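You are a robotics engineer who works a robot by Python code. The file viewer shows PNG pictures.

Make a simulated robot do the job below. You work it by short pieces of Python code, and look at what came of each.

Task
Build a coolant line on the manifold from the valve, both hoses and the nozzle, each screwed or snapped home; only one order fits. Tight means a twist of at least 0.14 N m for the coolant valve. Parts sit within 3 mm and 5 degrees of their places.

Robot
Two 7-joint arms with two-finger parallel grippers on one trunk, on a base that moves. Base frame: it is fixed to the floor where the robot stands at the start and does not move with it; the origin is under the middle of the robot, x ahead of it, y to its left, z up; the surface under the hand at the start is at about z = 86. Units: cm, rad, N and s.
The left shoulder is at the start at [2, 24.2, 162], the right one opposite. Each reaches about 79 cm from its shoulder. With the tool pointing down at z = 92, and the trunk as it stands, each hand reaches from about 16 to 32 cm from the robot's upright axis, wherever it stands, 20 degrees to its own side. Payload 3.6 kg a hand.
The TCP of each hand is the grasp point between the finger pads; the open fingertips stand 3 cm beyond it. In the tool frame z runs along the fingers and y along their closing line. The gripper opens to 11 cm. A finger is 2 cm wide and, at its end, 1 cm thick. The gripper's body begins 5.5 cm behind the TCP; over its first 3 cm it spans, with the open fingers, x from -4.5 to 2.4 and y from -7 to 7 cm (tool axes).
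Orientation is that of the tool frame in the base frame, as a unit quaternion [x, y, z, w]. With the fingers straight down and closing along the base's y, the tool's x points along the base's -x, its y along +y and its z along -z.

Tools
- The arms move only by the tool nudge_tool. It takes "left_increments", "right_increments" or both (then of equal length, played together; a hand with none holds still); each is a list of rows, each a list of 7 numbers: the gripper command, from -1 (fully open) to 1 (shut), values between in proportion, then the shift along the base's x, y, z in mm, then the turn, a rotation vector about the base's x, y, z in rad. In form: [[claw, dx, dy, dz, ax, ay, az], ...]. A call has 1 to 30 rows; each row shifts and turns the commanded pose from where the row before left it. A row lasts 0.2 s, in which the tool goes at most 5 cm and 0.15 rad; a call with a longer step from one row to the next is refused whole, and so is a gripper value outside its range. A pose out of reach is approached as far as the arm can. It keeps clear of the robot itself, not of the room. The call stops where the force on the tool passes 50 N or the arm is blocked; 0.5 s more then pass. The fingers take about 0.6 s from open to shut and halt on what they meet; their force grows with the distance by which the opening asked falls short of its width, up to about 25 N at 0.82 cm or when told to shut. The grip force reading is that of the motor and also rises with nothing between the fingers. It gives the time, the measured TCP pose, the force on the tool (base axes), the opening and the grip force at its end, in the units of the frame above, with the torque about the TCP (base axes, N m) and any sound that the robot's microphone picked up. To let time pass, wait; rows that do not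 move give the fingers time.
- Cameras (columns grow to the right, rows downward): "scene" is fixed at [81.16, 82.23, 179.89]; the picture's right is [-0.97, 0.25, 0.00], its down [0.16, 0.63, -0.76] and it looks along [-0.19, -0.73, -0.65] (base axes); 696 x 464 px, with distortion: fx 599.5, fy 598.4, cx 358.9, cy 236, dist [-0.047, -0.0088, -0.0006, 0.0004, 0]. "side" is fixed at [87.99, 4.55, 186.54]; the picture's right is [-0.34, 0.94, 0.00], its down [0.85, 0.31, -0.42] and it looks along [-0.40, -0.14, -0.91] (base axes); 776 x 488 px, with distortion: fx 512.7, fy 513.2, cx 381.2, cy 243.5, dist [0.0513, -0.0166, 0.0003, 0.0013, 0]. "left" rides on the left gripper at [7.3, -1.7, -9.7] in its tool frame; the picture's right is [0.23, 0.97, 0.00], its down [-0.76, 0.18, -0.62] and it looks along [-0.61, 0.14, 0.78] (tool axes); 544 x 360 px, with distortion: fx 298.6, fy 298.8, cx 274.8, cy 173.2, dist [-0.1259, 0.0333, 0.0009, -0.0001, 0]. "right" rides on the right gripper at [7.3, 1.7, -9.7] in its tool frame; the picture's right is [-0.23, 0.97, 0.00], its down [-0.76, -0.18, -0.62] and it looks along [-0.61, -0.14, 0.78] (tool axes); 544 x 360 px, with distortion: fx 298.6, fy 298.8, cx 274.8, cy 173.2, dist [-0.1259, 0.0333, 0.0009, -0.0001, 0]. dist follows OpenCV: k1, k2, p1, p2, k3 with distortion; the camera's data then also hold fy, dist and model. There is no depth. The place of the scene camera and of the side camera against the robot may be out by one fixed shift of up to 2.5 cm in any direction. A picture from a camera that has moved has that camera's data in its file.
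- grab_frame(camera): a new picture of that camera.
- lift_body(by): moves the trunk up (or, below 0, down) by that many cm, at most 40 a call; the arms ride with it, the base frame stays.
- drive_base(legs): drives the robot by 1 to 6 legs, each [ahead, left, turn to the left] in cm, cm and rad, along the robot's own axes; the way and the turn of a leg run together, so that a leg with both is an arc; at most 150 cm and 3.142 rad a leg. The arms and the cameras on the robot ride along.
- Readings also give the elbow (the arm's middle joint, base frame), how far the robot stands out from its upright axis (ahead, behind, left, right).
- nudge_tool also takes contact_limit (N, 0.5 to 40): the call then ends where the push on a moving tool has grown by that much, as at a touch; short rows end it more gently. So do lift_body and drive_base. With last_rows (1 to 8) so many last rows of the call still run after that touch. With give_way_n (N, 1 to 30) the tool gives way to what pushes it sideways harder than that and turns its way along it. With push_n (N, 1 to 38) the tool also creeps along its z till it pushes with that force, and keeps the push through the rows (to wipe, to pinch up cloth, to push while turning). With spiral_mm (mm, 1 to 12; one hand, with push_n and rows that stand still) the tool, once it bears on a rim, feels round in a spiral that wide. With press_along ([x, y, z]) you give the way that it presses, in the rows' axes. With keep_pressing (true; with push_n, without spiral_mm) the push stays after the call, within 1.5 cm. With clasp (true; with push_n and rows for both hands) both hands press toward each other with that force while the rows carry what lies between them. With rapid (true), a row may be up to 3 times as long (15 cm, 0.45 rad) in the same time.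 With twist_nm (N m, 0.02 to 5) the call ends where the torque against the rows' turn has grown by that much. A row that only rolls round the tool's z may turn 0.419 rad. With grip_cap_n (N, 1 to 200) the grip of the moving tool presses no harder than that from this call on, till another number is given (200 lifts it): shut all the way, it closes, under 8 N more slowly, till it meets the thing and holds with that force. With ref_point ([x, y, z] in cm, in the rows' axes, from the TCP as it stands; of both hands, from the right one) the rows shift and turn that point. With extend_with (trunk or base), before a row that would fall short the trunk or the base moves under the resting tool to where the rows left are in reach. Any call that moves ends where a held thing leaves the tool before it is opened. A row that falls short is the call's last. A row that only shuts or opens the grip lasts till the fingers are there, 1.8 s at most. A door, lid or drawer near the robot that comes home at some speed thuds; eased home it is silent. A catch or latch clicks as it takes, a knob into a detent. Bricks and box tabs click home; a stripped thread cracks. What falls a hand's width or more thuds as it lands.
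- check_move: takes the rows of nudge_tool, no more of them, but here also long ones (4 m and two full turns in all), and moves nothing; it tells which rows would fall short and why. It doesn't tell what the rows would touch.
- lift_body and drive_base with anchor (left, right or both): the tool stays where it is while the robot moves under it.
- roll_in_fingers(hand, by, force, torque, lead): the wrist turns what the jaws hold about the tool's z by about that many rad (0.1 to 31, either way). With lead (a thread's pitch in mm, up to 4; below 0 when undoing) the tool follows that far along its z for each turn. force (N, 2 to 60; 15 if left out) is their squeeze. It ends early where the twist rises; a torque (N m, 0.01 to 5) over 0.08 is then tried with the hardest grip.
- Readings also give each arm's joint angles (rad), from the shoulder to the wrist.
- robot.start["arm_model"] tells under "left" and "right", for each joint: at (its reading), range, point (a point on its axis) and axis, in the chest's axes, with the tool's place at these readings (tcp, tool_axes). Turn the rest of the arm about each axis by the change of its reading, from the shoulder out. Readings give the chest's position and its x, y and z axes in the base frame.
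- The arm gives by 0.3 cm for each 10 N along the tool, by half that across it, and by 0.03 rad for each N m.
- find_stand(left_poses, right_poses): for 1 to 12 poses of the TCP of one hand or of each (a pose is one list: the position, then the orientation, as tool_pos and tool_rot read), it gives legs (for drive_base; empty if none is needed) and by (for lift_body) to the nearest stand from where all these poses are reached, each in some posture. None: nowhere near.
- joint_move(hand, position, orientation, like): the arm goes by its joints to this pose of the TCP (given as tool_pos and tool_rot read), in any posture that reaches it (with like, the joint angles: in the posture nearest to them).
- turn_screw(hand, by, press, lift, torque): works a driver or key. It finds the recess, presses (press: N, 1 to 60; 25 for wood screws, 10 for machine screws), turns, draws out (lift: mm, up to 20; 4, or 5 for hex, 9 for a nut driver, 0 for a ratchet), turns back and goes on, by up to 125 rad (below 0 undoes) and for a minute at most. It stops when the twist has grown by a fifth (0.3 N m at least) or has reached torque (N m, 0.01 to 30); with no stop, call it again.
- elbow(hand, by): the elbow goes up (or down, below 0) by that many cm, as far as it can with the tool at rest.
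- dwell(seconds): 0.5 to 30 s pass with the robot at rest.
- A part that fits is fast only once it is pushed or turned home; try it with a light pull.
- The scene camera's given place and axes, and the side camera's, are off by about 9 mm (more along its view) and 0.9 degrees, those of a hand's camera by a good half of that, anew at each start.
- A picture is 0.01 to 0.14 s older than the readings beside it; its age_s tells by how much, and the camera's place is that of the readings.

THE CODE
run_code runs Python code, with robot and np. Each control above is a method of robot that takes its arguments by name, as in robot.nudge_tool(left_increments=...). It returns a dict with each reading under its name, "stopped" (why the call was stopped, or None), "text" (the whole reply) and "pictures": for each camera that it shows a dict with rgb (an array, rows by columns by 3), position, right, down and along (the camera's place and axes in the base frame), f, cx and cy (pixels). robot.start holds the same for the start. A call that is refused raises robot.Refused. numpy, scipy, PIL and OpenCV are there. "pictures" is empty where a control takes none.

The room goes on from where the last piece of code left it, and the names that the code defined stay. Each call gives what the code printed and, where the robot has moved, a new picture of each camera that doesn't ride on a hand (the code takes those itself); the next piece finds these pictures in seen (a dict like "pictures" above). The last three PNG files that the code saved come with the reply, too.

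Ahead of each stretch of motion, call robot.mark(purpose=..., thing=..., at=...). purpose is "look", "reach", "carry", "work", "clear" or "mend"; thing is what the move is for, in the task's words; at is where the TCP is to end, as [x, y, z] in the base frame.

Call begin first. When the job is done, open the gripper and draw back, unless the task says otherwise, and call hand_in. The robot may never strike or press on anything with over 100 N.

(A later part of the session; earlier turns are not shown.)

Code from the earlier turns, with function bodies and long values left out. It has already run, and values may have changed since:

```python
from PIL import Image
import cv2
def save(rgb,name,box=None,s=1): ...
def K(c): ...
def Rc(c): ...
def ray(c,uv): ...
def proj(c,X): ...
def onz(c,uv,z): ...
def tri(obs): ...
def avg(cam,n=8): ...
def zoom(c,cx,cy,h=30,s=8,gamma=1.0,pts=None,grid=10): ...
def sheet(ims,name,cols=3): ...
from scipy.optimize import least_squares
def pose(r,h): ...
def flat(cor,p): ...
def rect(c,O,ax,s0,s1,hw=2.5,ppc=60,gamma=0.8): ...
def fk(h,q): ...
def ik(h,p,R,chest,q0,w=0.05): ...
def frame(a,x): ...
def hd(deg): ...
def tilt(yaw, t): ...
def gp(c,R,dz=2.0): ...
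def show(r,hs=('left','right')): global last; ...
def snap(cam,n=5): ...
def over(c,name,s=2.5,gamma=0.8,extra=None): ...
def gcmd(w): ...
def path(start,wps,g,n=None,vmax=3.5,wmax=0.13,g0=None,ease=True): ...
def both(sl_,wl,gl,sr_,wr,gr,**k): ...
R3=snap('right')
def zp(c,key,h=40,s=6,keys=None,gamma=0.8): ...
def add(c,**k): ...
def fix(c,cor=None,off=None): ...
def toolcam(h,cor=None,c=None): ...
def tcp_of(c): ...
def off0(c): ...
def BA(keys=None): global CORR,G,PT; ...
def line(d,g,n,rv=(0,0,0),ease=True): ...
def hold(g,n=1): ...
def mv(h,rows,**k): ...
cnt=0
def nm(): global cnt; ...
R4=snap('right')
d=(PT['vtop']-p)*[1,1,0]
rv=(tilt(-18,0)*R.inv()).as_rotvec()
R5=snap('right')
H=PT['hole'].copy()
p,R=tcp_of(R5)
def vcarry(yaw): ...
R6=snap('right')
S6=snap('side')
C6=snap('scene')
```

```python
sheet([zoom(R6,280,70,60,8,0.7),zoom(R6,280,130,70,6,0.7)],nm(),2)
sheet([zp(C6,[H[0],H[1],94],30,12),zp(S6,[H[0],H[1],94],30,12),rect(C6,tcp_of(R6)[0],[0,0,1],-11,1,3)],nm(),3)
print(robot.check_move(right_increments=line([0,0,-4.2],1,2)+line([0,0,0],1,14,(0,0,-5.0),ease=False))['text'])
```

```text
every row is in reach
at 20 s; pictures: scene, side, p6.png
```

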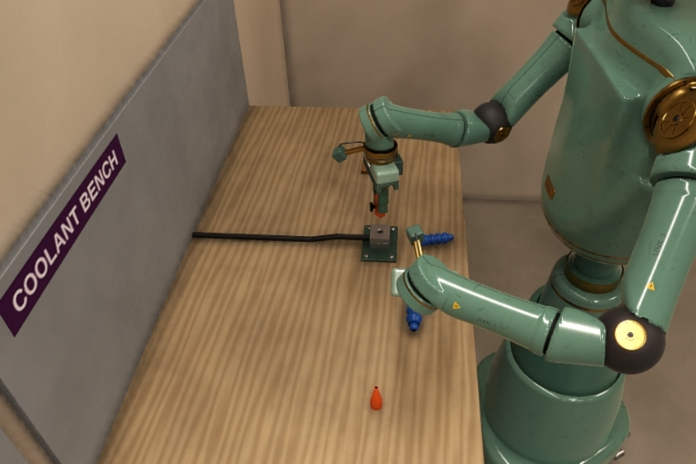

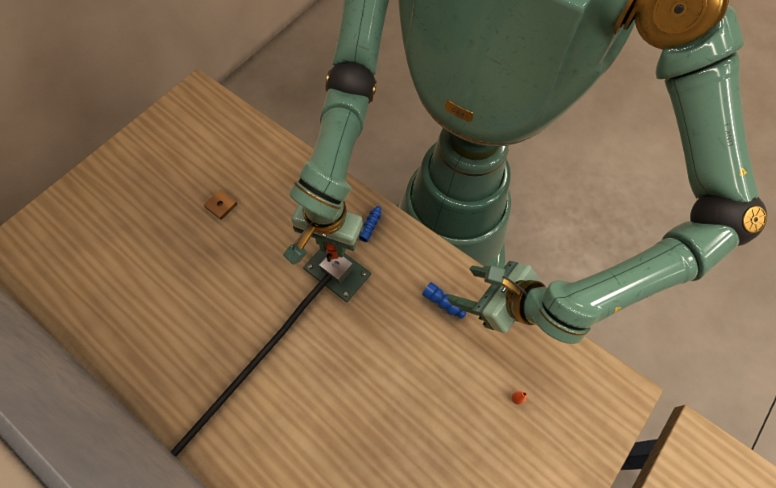

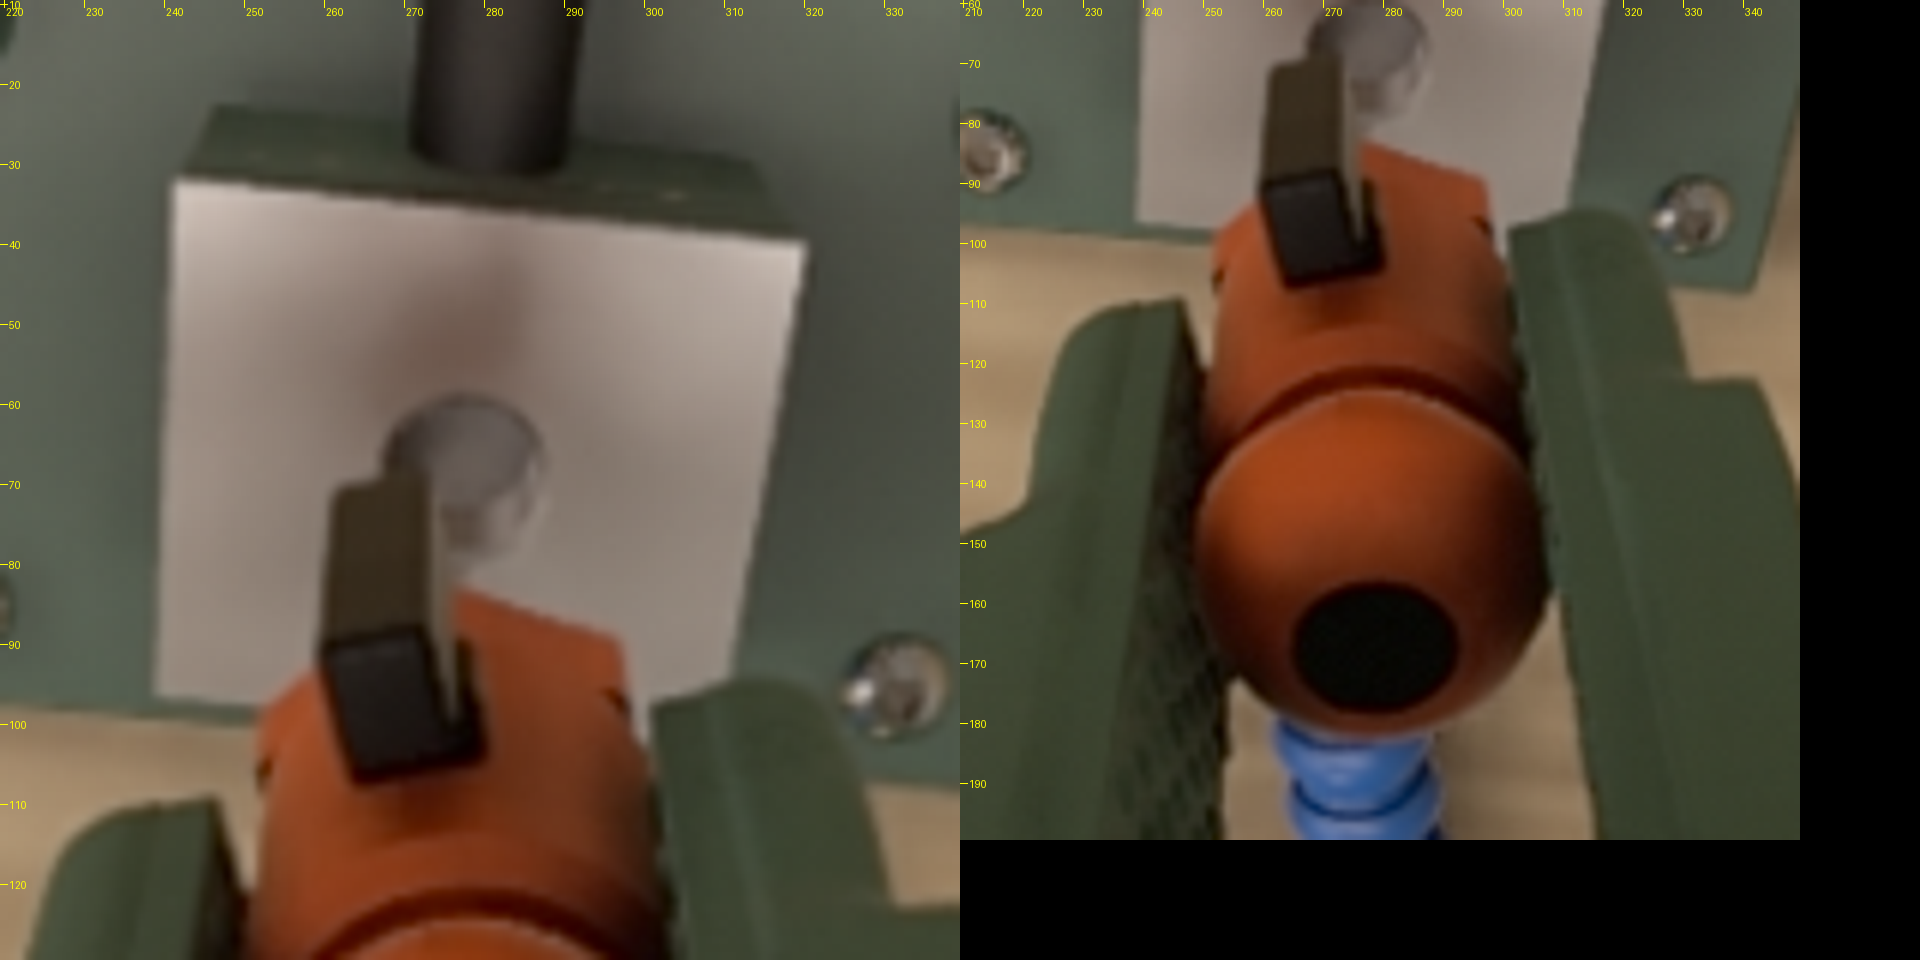

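```python
add(R6,hole=(277.6,69.2),B3=(241.2,31.8),B4=(320.3,39.9),B2=(238.8,96.3),S1=(331.6,95.2),P1=(341.5,108.5),S2=(213.8,84.6),S3=(213,10),S4=(347.5,24.2))
BA(['hole','vtop','B1','B2','B3','B4','Aball','Bball'])
p,R=tcp_of(R6); print(p,R.apply([0,0,1]),'hole-tcp',PT['hole']-p, np.mean([PT[k] for k in ('B1','B2','B3','B4')],0))
print('valve top in tool',onz(toolcam('right'),(278.7,167.4),-0.75))
sheet([zp(C6,[H[0],H[1],94],30,11),zp(S6,[H[0],H[1],94],30,11),rect(C6,p,[0,0,1],-11,1,3)],nm(),3)
Image.open('p%d.png'%cnt).crop((0,0,1700,720)).save('p%d.png'%cnt)
```

```text
cost 38.29491355474432 317 G [0.96  5.644 2.948] [0.011 0.035 0.104]
side [0.618 1.114 0.485] [-0.386 -0.062 -0.121]
scene [-1.176  0.247 -0.184] [-0.728 -0.962  0.676]
left [ 0.264 -0.305  0.507] [-0.109 -0.102 -0.166]
right [-0.219  0.562  0.278] [ 0.142  0.322 -0.135]
right off [ 0.051  0.045 -0.088] tcp-reading [ 0.051  0.075 -0.028]
left off [-0.031 -0.057 -0.018] tcp-reading [0.009 0.008 0.034]
right off [ 0.026 -0.056 -0.039] tcp-reading [-0.066 -0.079  0.031]
right off [ 0.092 -0.052  0.098] tcp-reading [-0.054 -0.004 -0.09 ]
left off [-0.102  0.033  0.004] tcp-reading [0.078 0.043 0.074]
right off [ 0.075 -0.029 -0.032] tcp-reading [-0.054  0.108  0.051]
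right off [0.033 0.024 0.096] tcp-reading [-0.086 -0.055 -0.083]
right off [-0.025 -0.015 -0.01 ] tcp-reading [ 0.112 -0.031  0.   ]
left off [-0.025  0.009 -0.024] tcp-reading [ 0.081 -0.04   0.033]
left off [-0.074  0.028 -0.023] tcp-reading [-0.04  -0.007  0.038]
hole [ 54.68  -16.79   90.047] [0.05 0.05 0.11] maxres 0.4
B1 [ 51.763 -18.448  90.028] [0.05 0.06 0.11] maxres 0.3
B2 [ 53.355 -13.662  90.031] [0.05 0.05 0.11] maxres 0.3
B3 [ 57.569 -15.052  90.022] [0.05 0.05 0.11] maxres 0.3
B4 [ 55.97  -19.857  90.023] [0.05 0.05 0.11] maxres 0.3
vtop [ 48.924 -46.523  92.631] [0.05 0.05 0.13] maxres 0.5
Aball [ 38.578 -13.569  87.413] [0.05 0.05 0.13] maxres 0.7
Bball [55.136 10.009 87.719] [0.06 0.07 0.13] maxres 0.7
[ 54.634 -16.689 100.091] [-0.006  0.002 -1.   ] hole-tcp [  0.047  -0.101 -10.044] [ 54.665 -16.755  90.026]
valve top in tool [ 0.011  0.008 -0.75 ]
at 20 s; pictures: p8.png
```

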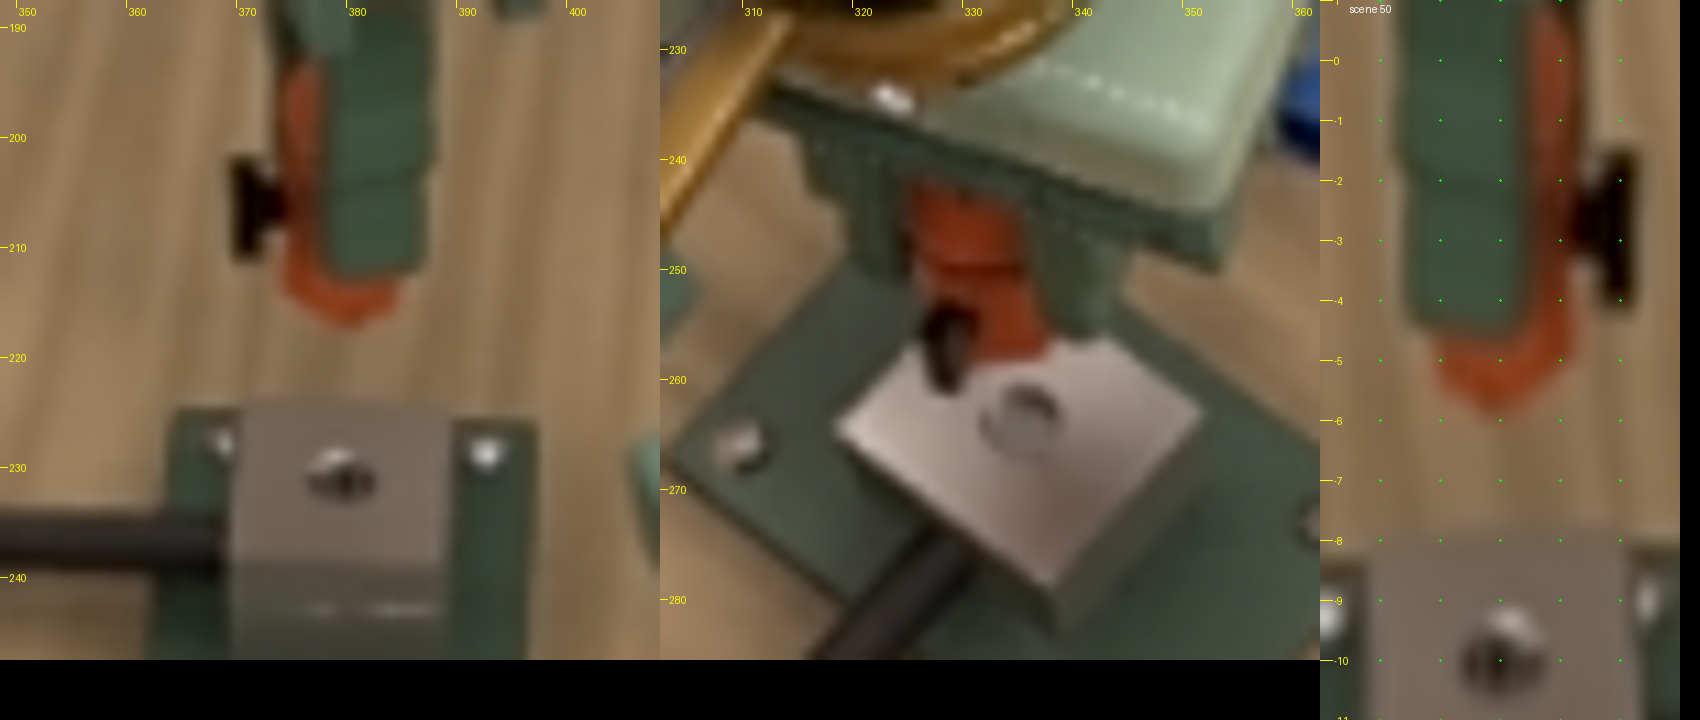

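```python
H=np.array([54.675,-16.775,90.03])
p,R=tcp_of(R6)
r=mv('right',path((p,R),[([H[0],H[1],96.2],tilt(180,0))],1,n=4))
r=mv('right',line([0,0,-1.8],1,12,ease=False),contact_limit=4)
R7=snap('right'); R7['off']=off0(R7); print(tcp_of(R7)[0])
over(R7,nm(),2)
```

```text
t 21.3 stopped None
  right [54.71, -16.74, 95.94] [1.0, 0.003, 0.002, -0.001] F [0.9, -1.3, -0.4] T [-0.04, 0.0, 0.0] w 2.36 g 24.6 q [0.665, -0.084, -0.52, 1.262, 1.094, -2.323, -1.998] el [27.04, -24.08, 110.43]
   right joints allow a turn about the tool's z of [1.047, -1.047]
  chest [10.83, 0.54, 133.98] [9.19, 0.97, -0.245]
t 23.3 stopped stopped in row 7 (right hand): the force on the tool changed by as much as was asked; the commanded pose now lies on the row's line, as far along as the tool got
  right [54.63, -16.74, 95.2] [1.0, 0.003, 0.001, -0.002] F [-1.6, 3.2, -1.4] T [0.0, 0.02, 0.01] w 2.36 g 25.0 q [0.66, -0.075, -0.532, 1.248, 1.08, -2.283, -2.019] el [27.04, -24.41, 110.21]
   right joints allow a turn about the tool's z of [1.222, -1.047]
   stopped in row 7 (right hand) the force on the tool changed by as much as was asked; the commanded pose now lies on the row's line, as far along as the tool got
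  chest [10.82, 0.57, 133.98] [9.19, 0.98, -0.245]
[ 54.525 -16.822  95.261]
at 23 s; pictures: scene, side, p9.png
```

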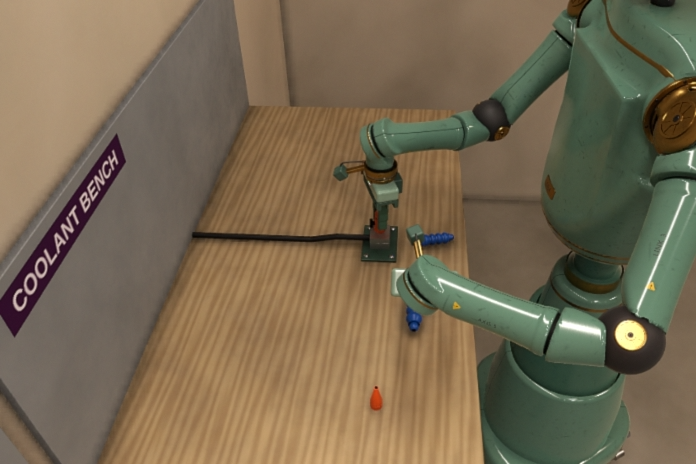

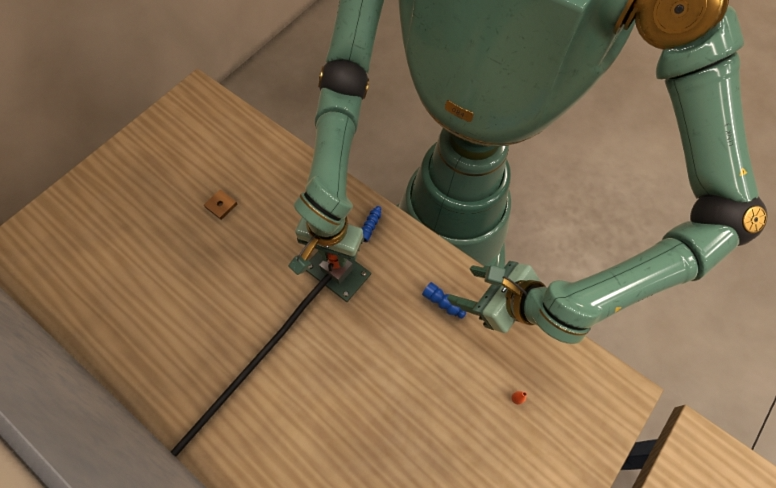

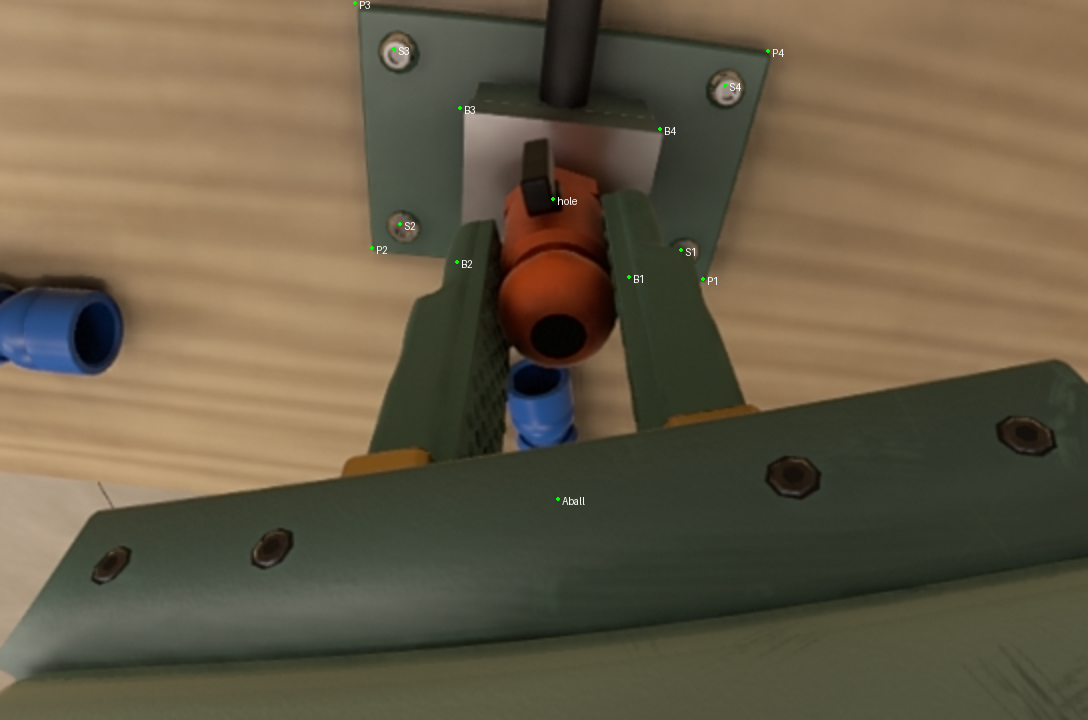

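```python
def loc(c,verbose=True,**k):
    def f(o): 
        cc=fix(c,off=o); return np.concatenate([proj(cc,PT[n])-uv for n,uv in k.items()]+[(o-off0(c))/0.25])
    s=least_squares(f,np.zeros(3)); c['off']=s.x
    if verbose: print('res',s.fun[:-3].round(1),'tcp',tcp_of(c)[0])
def tiles(c,keys,h=14,s=12): sheet([zp(c,k,h,s) for k in keys],nm(),4)
tiles(R7,['B3','B4','P3','P4','P2','S2','S3','S4'])
zoom(R7,280,130,70,6,0.7).save(nm())
```

```text
at 23 s; pictures: p10.png, p11.png
```

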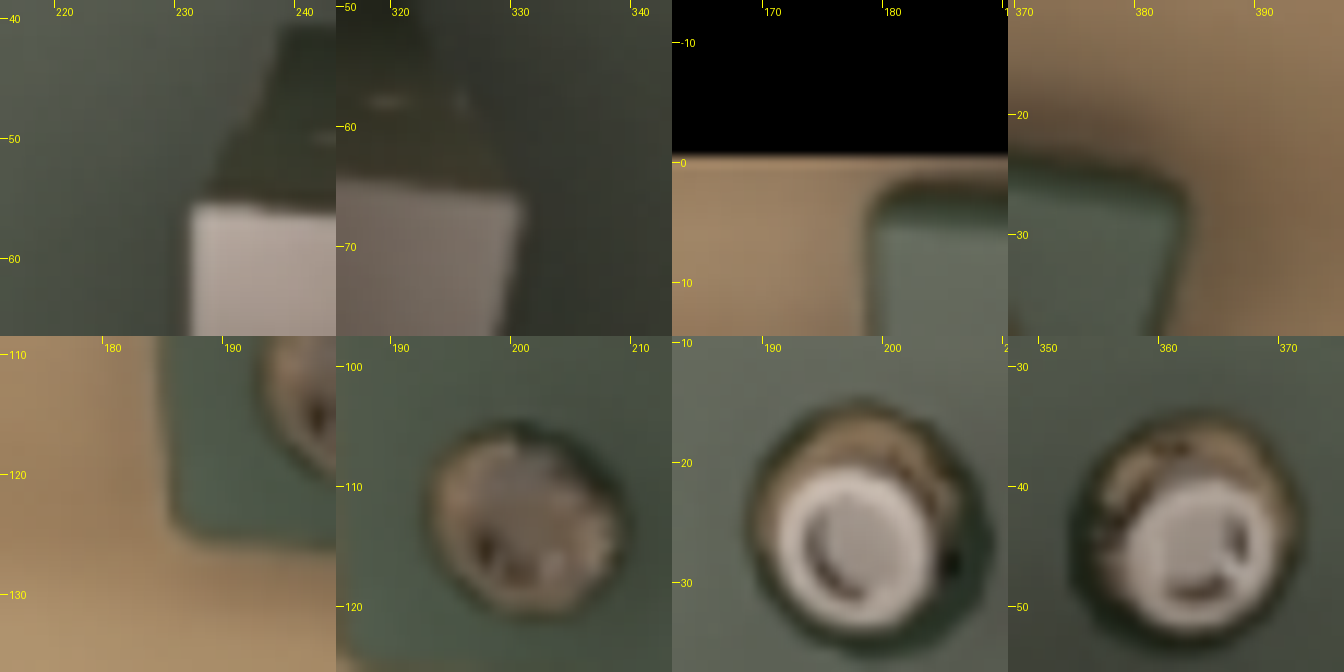

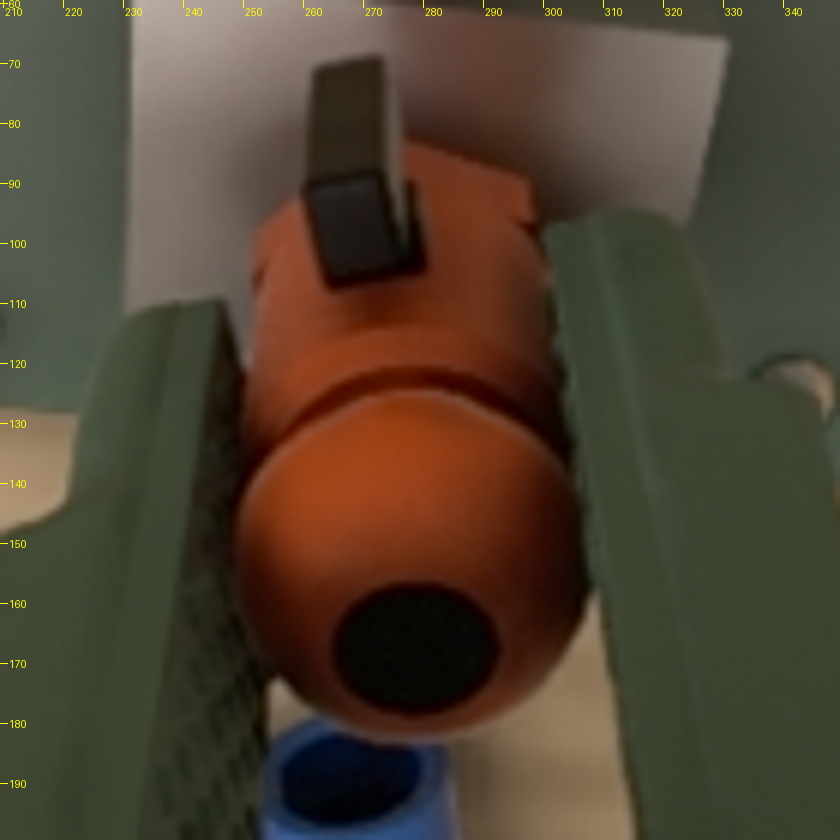

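```python
loc(R7,B3=(231.5,55.3),B4=(331,66),P2=(185.8,125.6),S2=(201.4,113),S3=(198.5,25.5),S4=(362.6,43.8),P3=(178.8,3.8),P4=(384.8,27.3))
p,R=tcp_of(R7); print(p+R.apply([0,0,5.2])-H)
print(robot.check_move(right_increments=line([0,0,0],1,20,(0,0,-4.7),ease=False))['text'])
```

```text
res [-0.2  0.5 -0.   0.3  1.1 -0.8 -0.4  0.1 -0.3  0.4  0.4  0.1 -0.3 -0.7 -0.2 -0.2] tcp [ 54.655 -16.769  95.254]
[-0.013  0.011  0.024]
every row is in reach
at 23 s; pictures: scene, side
```

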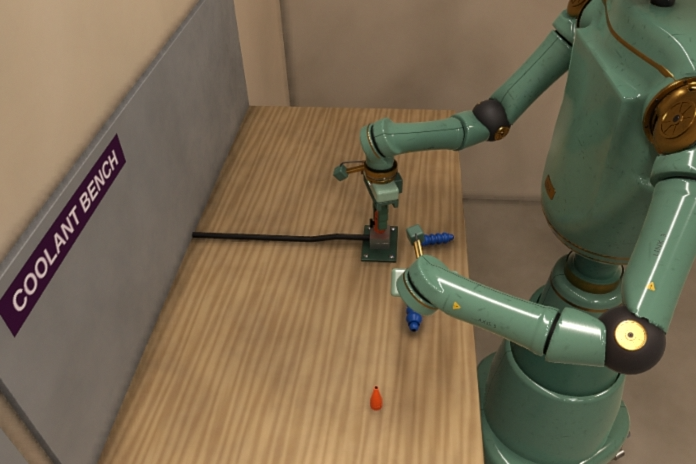

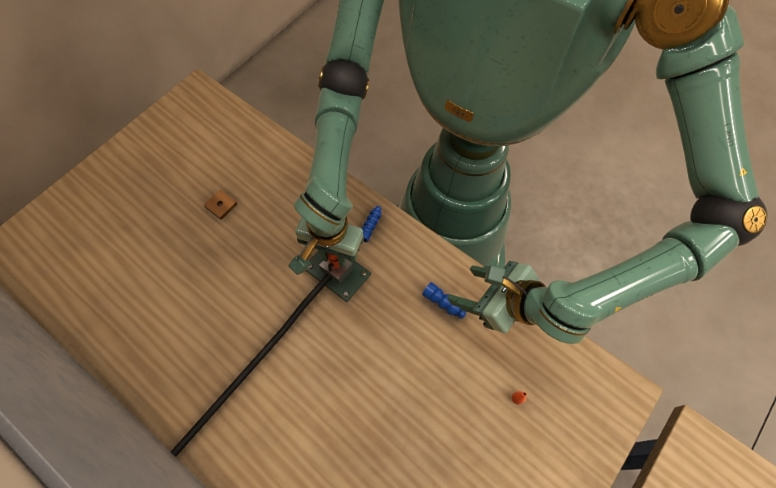

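```python
robot.mark(purpose='work',thing='coolant valve',at=[float(H[0]),float(H[1]),94.7])
r=mv('right',line([0,0,0],1,20,(0,0,-4.7)),push_n=5,twist_nm=0.1)
print(r['text'][-600:])
R8=snap('right'); R8['off']=off0(R8); print(tcp_of(R8)[0])
over(R8,nm(),2)
tiles(R8,['B1','B2','B3','B4','P1','P2','P3','P4'])
```

```text
t 25.8 stopped stopped in row 11 (right hand): the arm was blocked (arm near the robot's body); the commanded pose is now the measured one
  right [54.65, -16.72, 95.16] [-0.528, 0.849, -0.001, -0.002] F [-0.4, 0.8, 1.8] T [-0.02, 0.01, 0.02] w 2.36 g 25.1 q [0.585, -0.271, -0.237, 1.237, 0.738, -2.307, -0.197] el [26.06, -19.18, 109.96]
   right joints allow a turn about the tool's z of [0.0, -3.142]
   stops so far 1
   stopped in row 11 (right hand) the arm was blocked (arm near the robot's body); the commanded pose is now the measured one
  chest [10.74, 0.45, 134.02] [9.19, 0.97, -0.245]
th: 2.36
right_grip_force: 25.1
right_joint angles: [0.585, -0.271, -0.237, 1.237, 0.738, -2.307, -0.197]
right_elbow: [26.06, -19.18, 109.96]
right joints allow a turn about the tool's z of: [0.0, -3.142]
trunk travel left (down, up): [-45.4, 30.9]
robot x, y, heading: [9.19, 0.97, -0.245]
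stands out: [54.5, 32.6, 54.0, 30.7]
chest position: [10.74, 0.45, 134.02]
chest axes: [[0.9688, -0.2436, -0.0454], [0.2439, 0.9698, -0.0003], [0.0441, -0.0108, 0.999]]
stops so far: 1
stopped in row 11 (right hand): the arm was blocked (arm near the robot's body); the commanded pose is now the measured one
[ 54.673 -16.767  95.232]
at 26 s; pictures: scene, side, p12.png, p13.png
```

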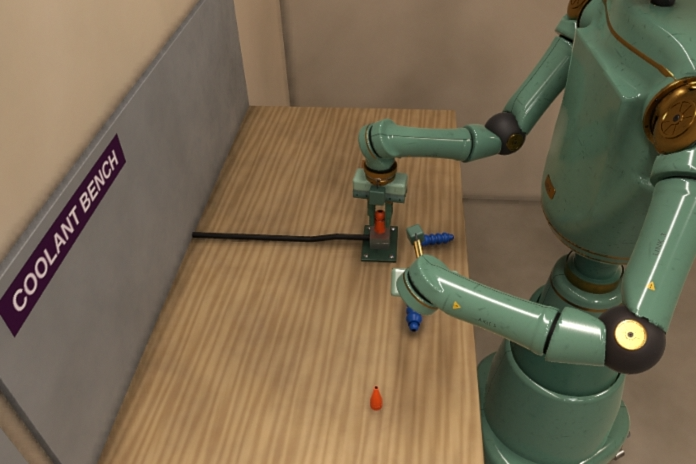

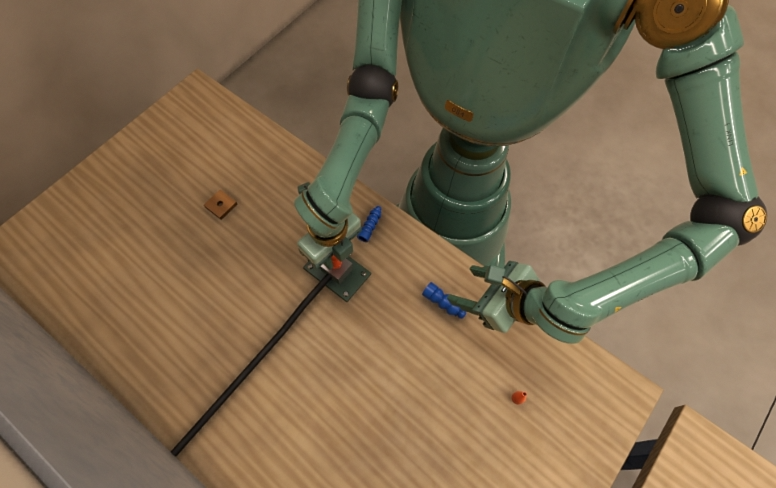

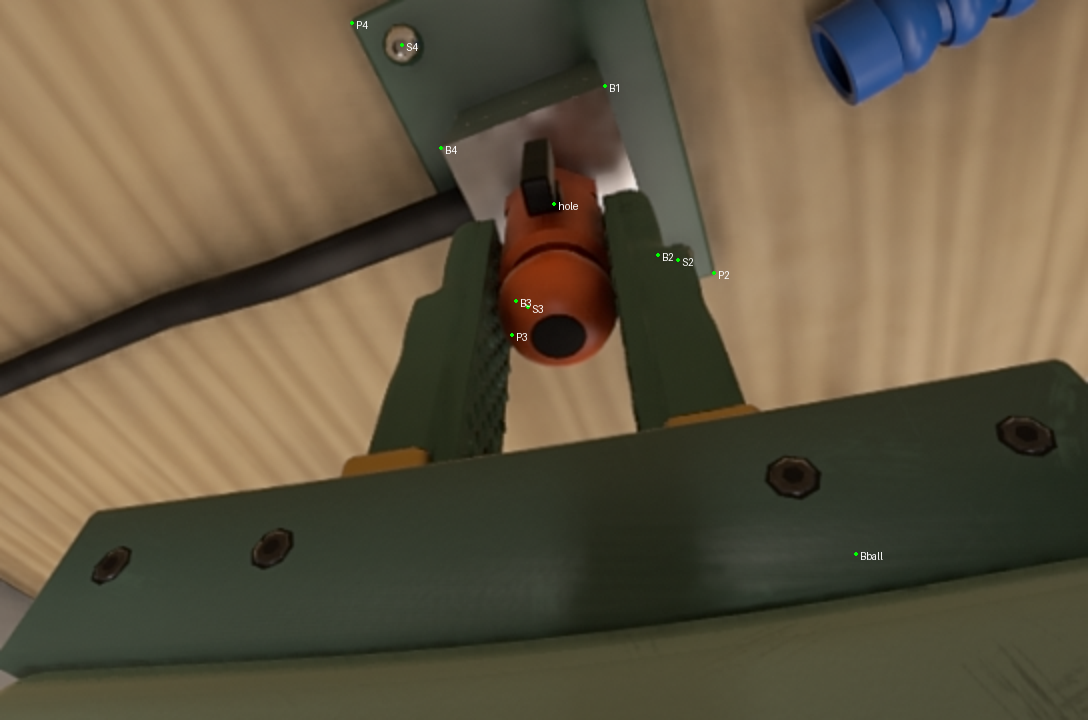

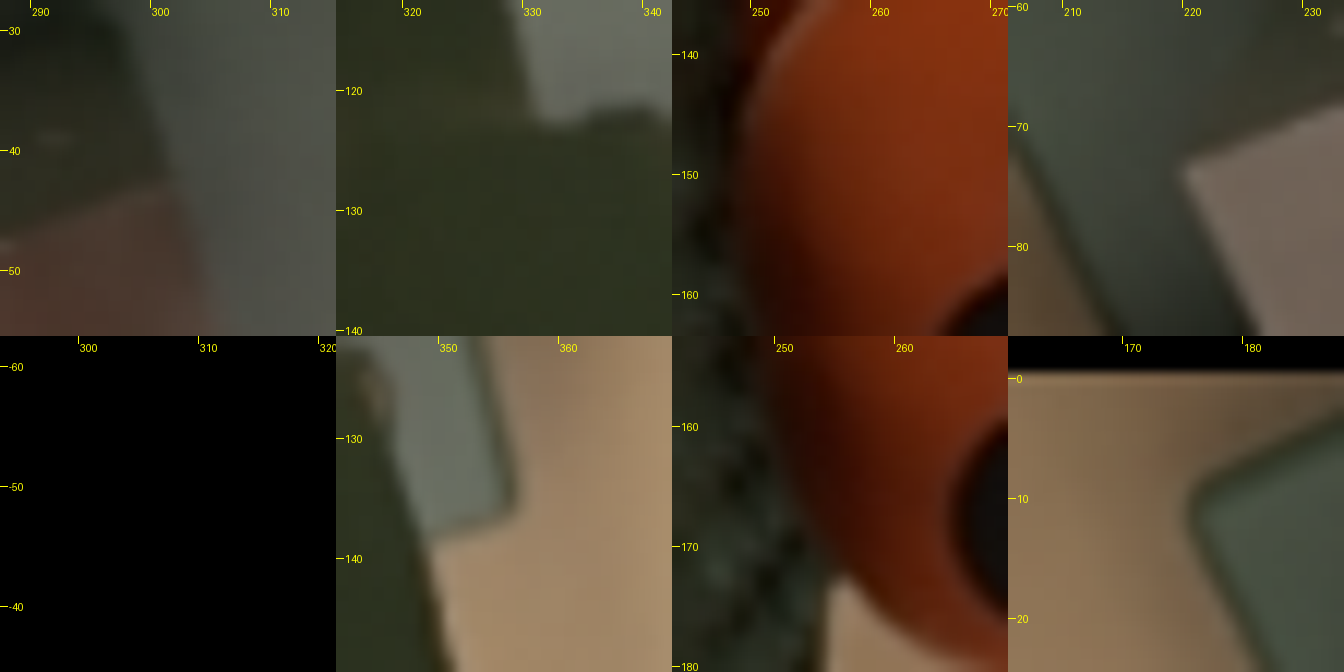

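```python
loc(R8,B1=(301.8,42.2),B4=(220,73.3),P2=(356.8,136.4),P4=(175.2,10.5),S4=(201,21.8))
r=show(robot.elbow(hand='right',by=5),('right',))
```

```text
res [ 0.5  0.  -0.   0.1 -0.2 -0.5  0.1  0.2 -0.5  0.1] tcp [ 54.692 -16.759  95.199]
t 27.3 stopped None
  right [54.65, -16.73, 95.15] [-0.527, 0.85, 0.0, -0.002] F [-2.6, 0.2, 0.6] T [-0.02, 0.01, -0.03] w 2.36 g 25.1 q [0.908, 0.161, -1.059, 1.239, 1.456, -1.997, 0.169] el [30.02, -31.86, 114.88]
   stops so far 1
  chest [10.74, 0.31, 133.84] [9.19, 0.98, -0.245]
at 27 s; pictures: scene, side
```

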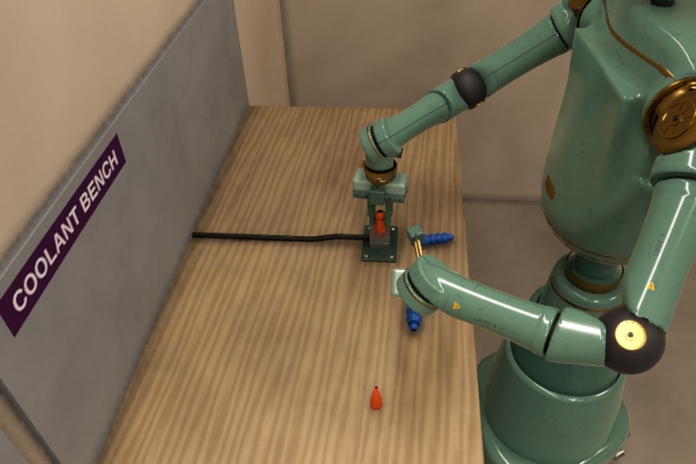

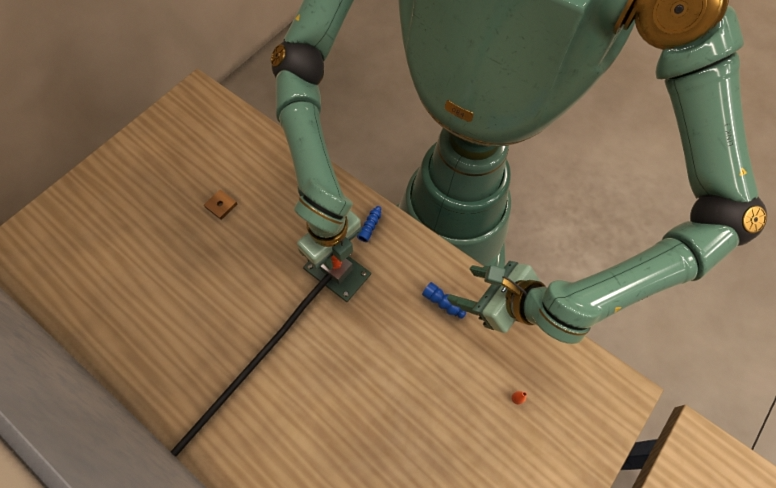

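```python
r=mv('right',line([0,0,0],1,12,(0,0,-2.8)),push_n=5,twist_nm=0.1)
R9=snap('right'); R9['off']=off0(R9); print(tcp_of(R9)[0])
over(R9,nm(),2)
tiles(R9,['B1','B2','B3','B4','P1','P2','P3','P4'])
```

```text
t 30.1 stopped None
  right [54.77, -16.72, 95.1] [0.748, 0.664, 0.002, -0.001] F [-1.4, 0.4, 3.8] T [0.0, 0.01, 0.04] w 2.36 g 25.0 q [0.808, 0.096, -0.871, 1.239, 1.342, -2.11, 2.934] el [28.4, -29.47, 112.72]
   right joints allow a turn about the tool's z of [0.349, -5.934]
   stops so far 1
  chest [10.7, 0.3, 133.85] [9.19, 0.97, -0.245]
[ 54.608 -16.795  95.147]
at 30 s; pictures: scene, side, p14.png, p15.png
```

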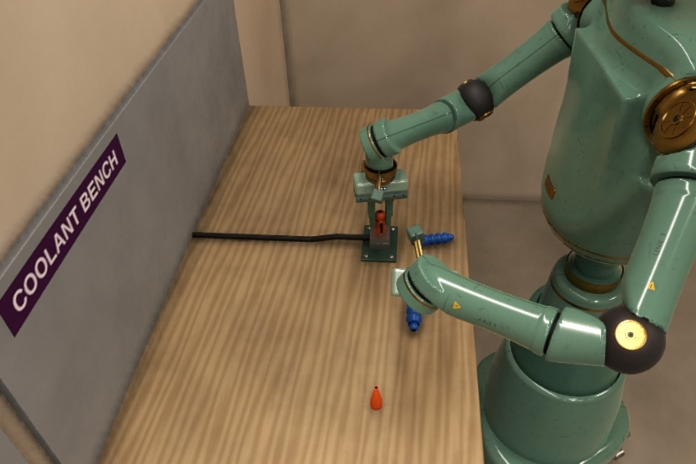

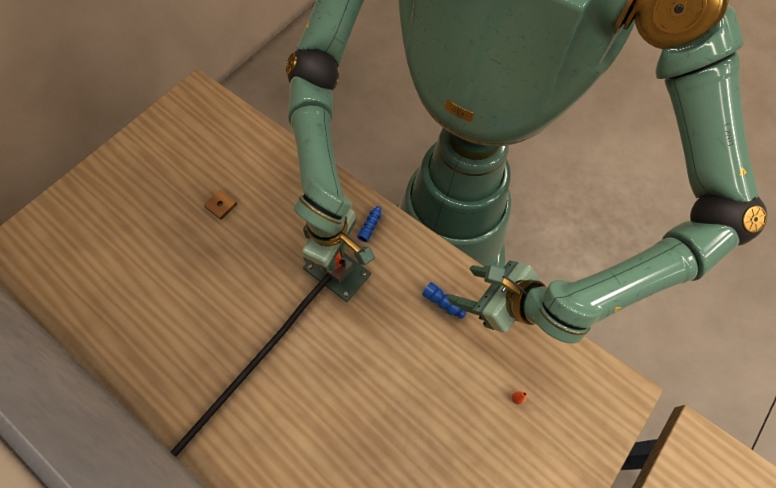

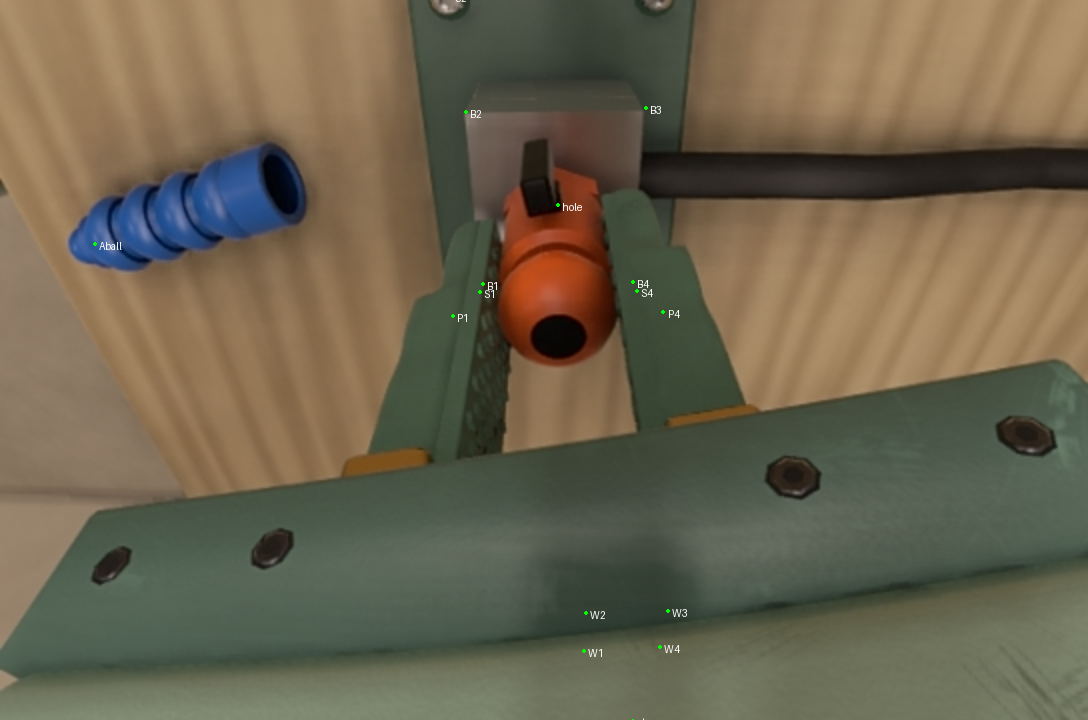

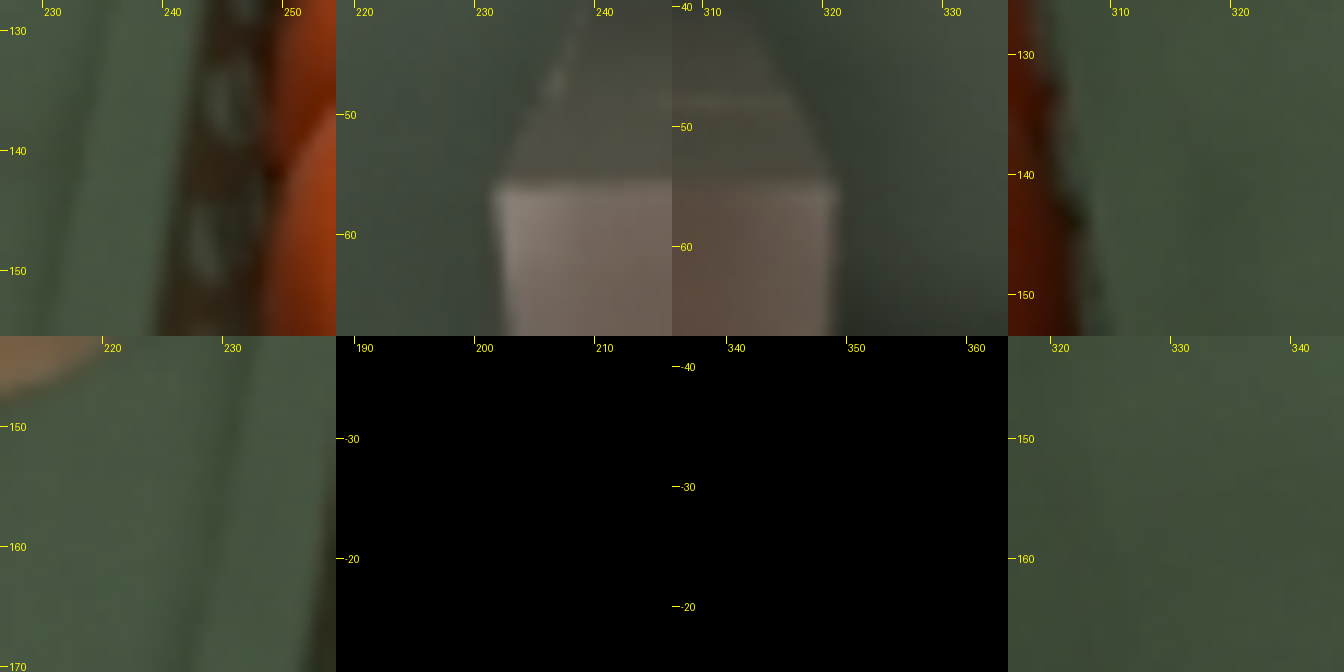

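```python
loc(R9,B2=(231.6,55.8),B3=(321.4,54.7))
def darkspot(c,uv=(279,167),h=26):
    x0,y0=int(uv[0]-h),int(uv[1]-h); a=c['rgb'][y0:y0+2*h,x0:x0+2*h]
    m=((a[...,0]<35)&(a[...,0]-a[...,1]<12)).astype(np.uint8)
    n,l,s,ce=cv2.connectedComponentsWithStats(m); k=l[h,h]
    return (ce[k]+[x0,y0],s[k,4]) if k else (None,0)
def brief(r,h='right'):
    global last; last=r
    print(r['time_s'],r['stopped'],r[h+'_tool_pos'],'F',r[h+'_wrist_force'],'T',r[h+'_wrist_torque'],'w',r[h+'_width'],'g',r[h+'_grip_force'],'j',r[h+'_joint angles'][1],r[h+'_joint angles'][6],[ (k,r[k]) for k in r if 'sound' in k or 'heard' in k or 'micro' in k]); return r
GO=gcmd(5.6); GL=gcmd(2.1)
def stroke(up=0.0):
    rows=line([0,0,up],GO,1)+hold(GO,1)+line([0,0,0],GO,9,(0,0,np.pi),ease=False)+hold(GL,2)
    r=brief(robot.nudge_tool(right_increments=rows))
    if r['stopped']: return r
    try: r=robot.nudge_tool(right_increments=line([0,0,-0.07],GL,13,(0,0,-np.pi)),twist_nm=0.08)
    except robot.Refused as e:
        print(e); r=robot.nudge_tool(right_increments=line([0,0,-0.07],GL,1)+line([0,0,0],GL,13,(0,0,-np.pi)),twist_nm=0.08)
    return brief(r)
print(darkspot(R9))
r=stroke(0.1); print(r['text'][-500:])
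R10=snap('right'); R10['off']=off0(R10); print(tcp_of(R10)[0],darkspot(R10))
over(R10,nm(),2); tiles(R10,['B2','B3'])
```

```text
res [ 0.1  0.4 -0.  -0.4] tcp [ 54.662 -16.785  95.121]
(array([278.99 , 168.033]), np.int32(389))
33.6 None [54.77, -16.76, 95.07] F [-2.0, -0.4, 2.0] T [0.05, 0.02, 0.04] w 2.41 g 8.6 j 0.168 -0.176 []
36.5 None [54.78, -16.82, 95.12] F [-0.6, 2.0, 2.8] T [-0.02, 0.0, 0.03] w 2.41 g 8.5 j 0.099 2.941 []
[-0.02, 0.0, 0.03]
right_width: 2.41
right_grip_force: 8.5
right_joint angles: [0.812, 0.099, -0.883, 1.239, 1.344, -2.1, 2.941]
right_elbow: [28.74, -30.0, 112.52]
right joints allow a turn about the tool's z of: [0.349, -5.934]
trunk travel left (down, up): [-45.3, 31.0]
robot x, y, heading: [9.19, 0.97, -0.245]
stands out: [54.3, 32.6, 54.0, 32.6]
chest position: [10.71, 0.34, 133.85]
chest axes: [[0.9689, -0.2434, -0.0455], [0.2436, 0.9699, -0.0004], [0.0442, -0.0107, 0.999]]
stops so far: 1
[ 54.604 -16.785  95.155] (array([279.316, 169.692]), np.int32(389))
at 36 s; pictures: scene, side, p16.png, p17.png
```

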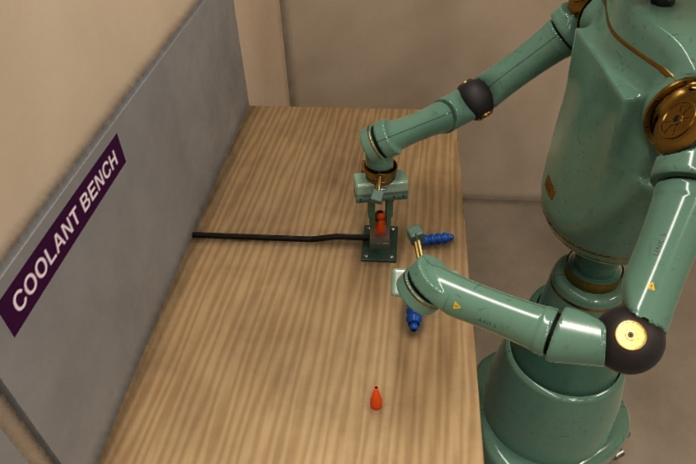

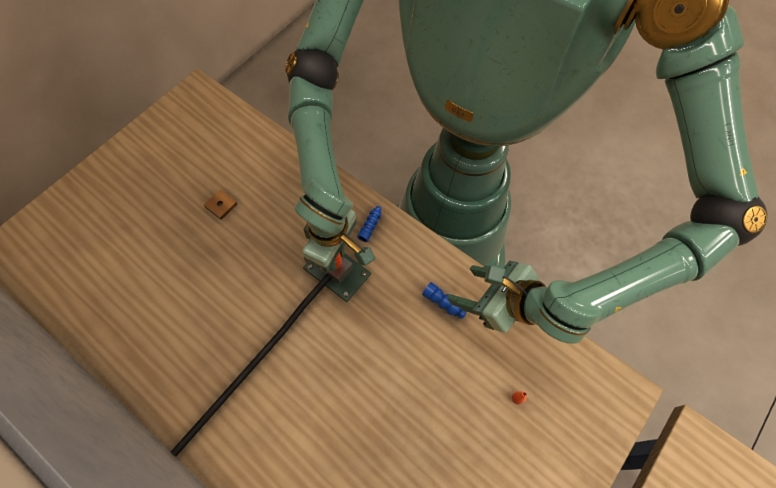

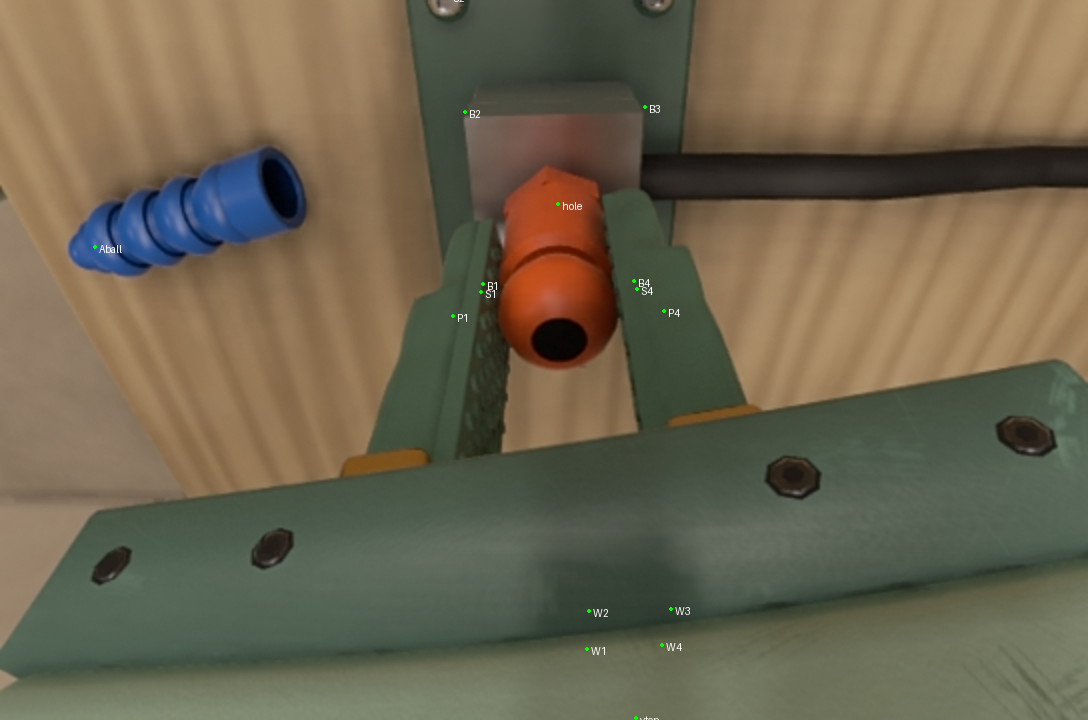

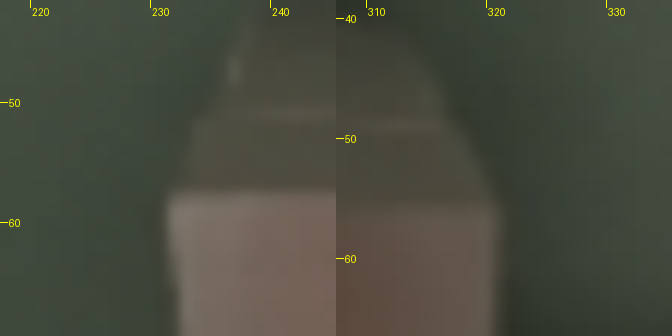

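```python
loc(R10,B2=(231.3,57.6),B3=(321.3,55.8))
def vtopz(c):
    uv=darkspot(c)[0]; o,d=ray(fix(c),uv); t=((H-o)[:2]@d[:2])/(d[:2]@d[:2]); return o+t*d
print([vtopz(c) for c in (R7,R8,R9,R10)])
C10=snap('scene',8)
for i in range(2):
    r=stroke(0.0)
    if r['stopped']: break
R11=snap('right'); R11['off']=off0(R11); C11=snap('scene',8); print(tcp_of(R11)[0],darkspot(R11))
tiles(R11,['B2','B3'])
sheet([zp(C10,H+[0,0,3],20,16),zp(C11,H+[0,0,3],20,16),zoom(R11,280,115,80,4)],nm(),3)
```

```text
res [ 0.2  0.4 -0.1 -0.4] tcp [ 54.666 -16.713  95.08 ]
[array([ 54.673, -16.784,  96.042]), array([ 54.674, -16.774,  95.978]), array([ 54.684, -16.778,  95.915]), array([ 54.674, -16.775,  95.885])]
40.4 None [54.63, -16.85, 95.0] F [-2.5, 1.0, 0.3] T [-0.01, -0.02, -0.01] w 2.4 g 9.9 j 0.168 -0.185 []
43.4 None [54.72, -16.81, 94.95] F [-0.9, 2.3, -0.2] T [-0.01, -0.01, 0.03] w 2.4 g 9.9 j 0.106 2.936 []
47.3 None [54.74, -16.81, 94.92] F [-0.7, 0.4, 0.7] T [0.0, 0.03, 0.03] w 2.42 g 7.9 j 0.168 -0.183 []
50.4 None [54.65, -16.81, 94.78] F [-1.7, 0.2, 0.0] T [0.01, 0.02, 0.02] w 2.42 g 8.0 j 0.106 2.936 []
[ 54.574 -16.855  94.852] (array([279.183, 170.055]), np.int32(398))
at 50 s; pictures: scene, side, p18.png, p19.png
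```

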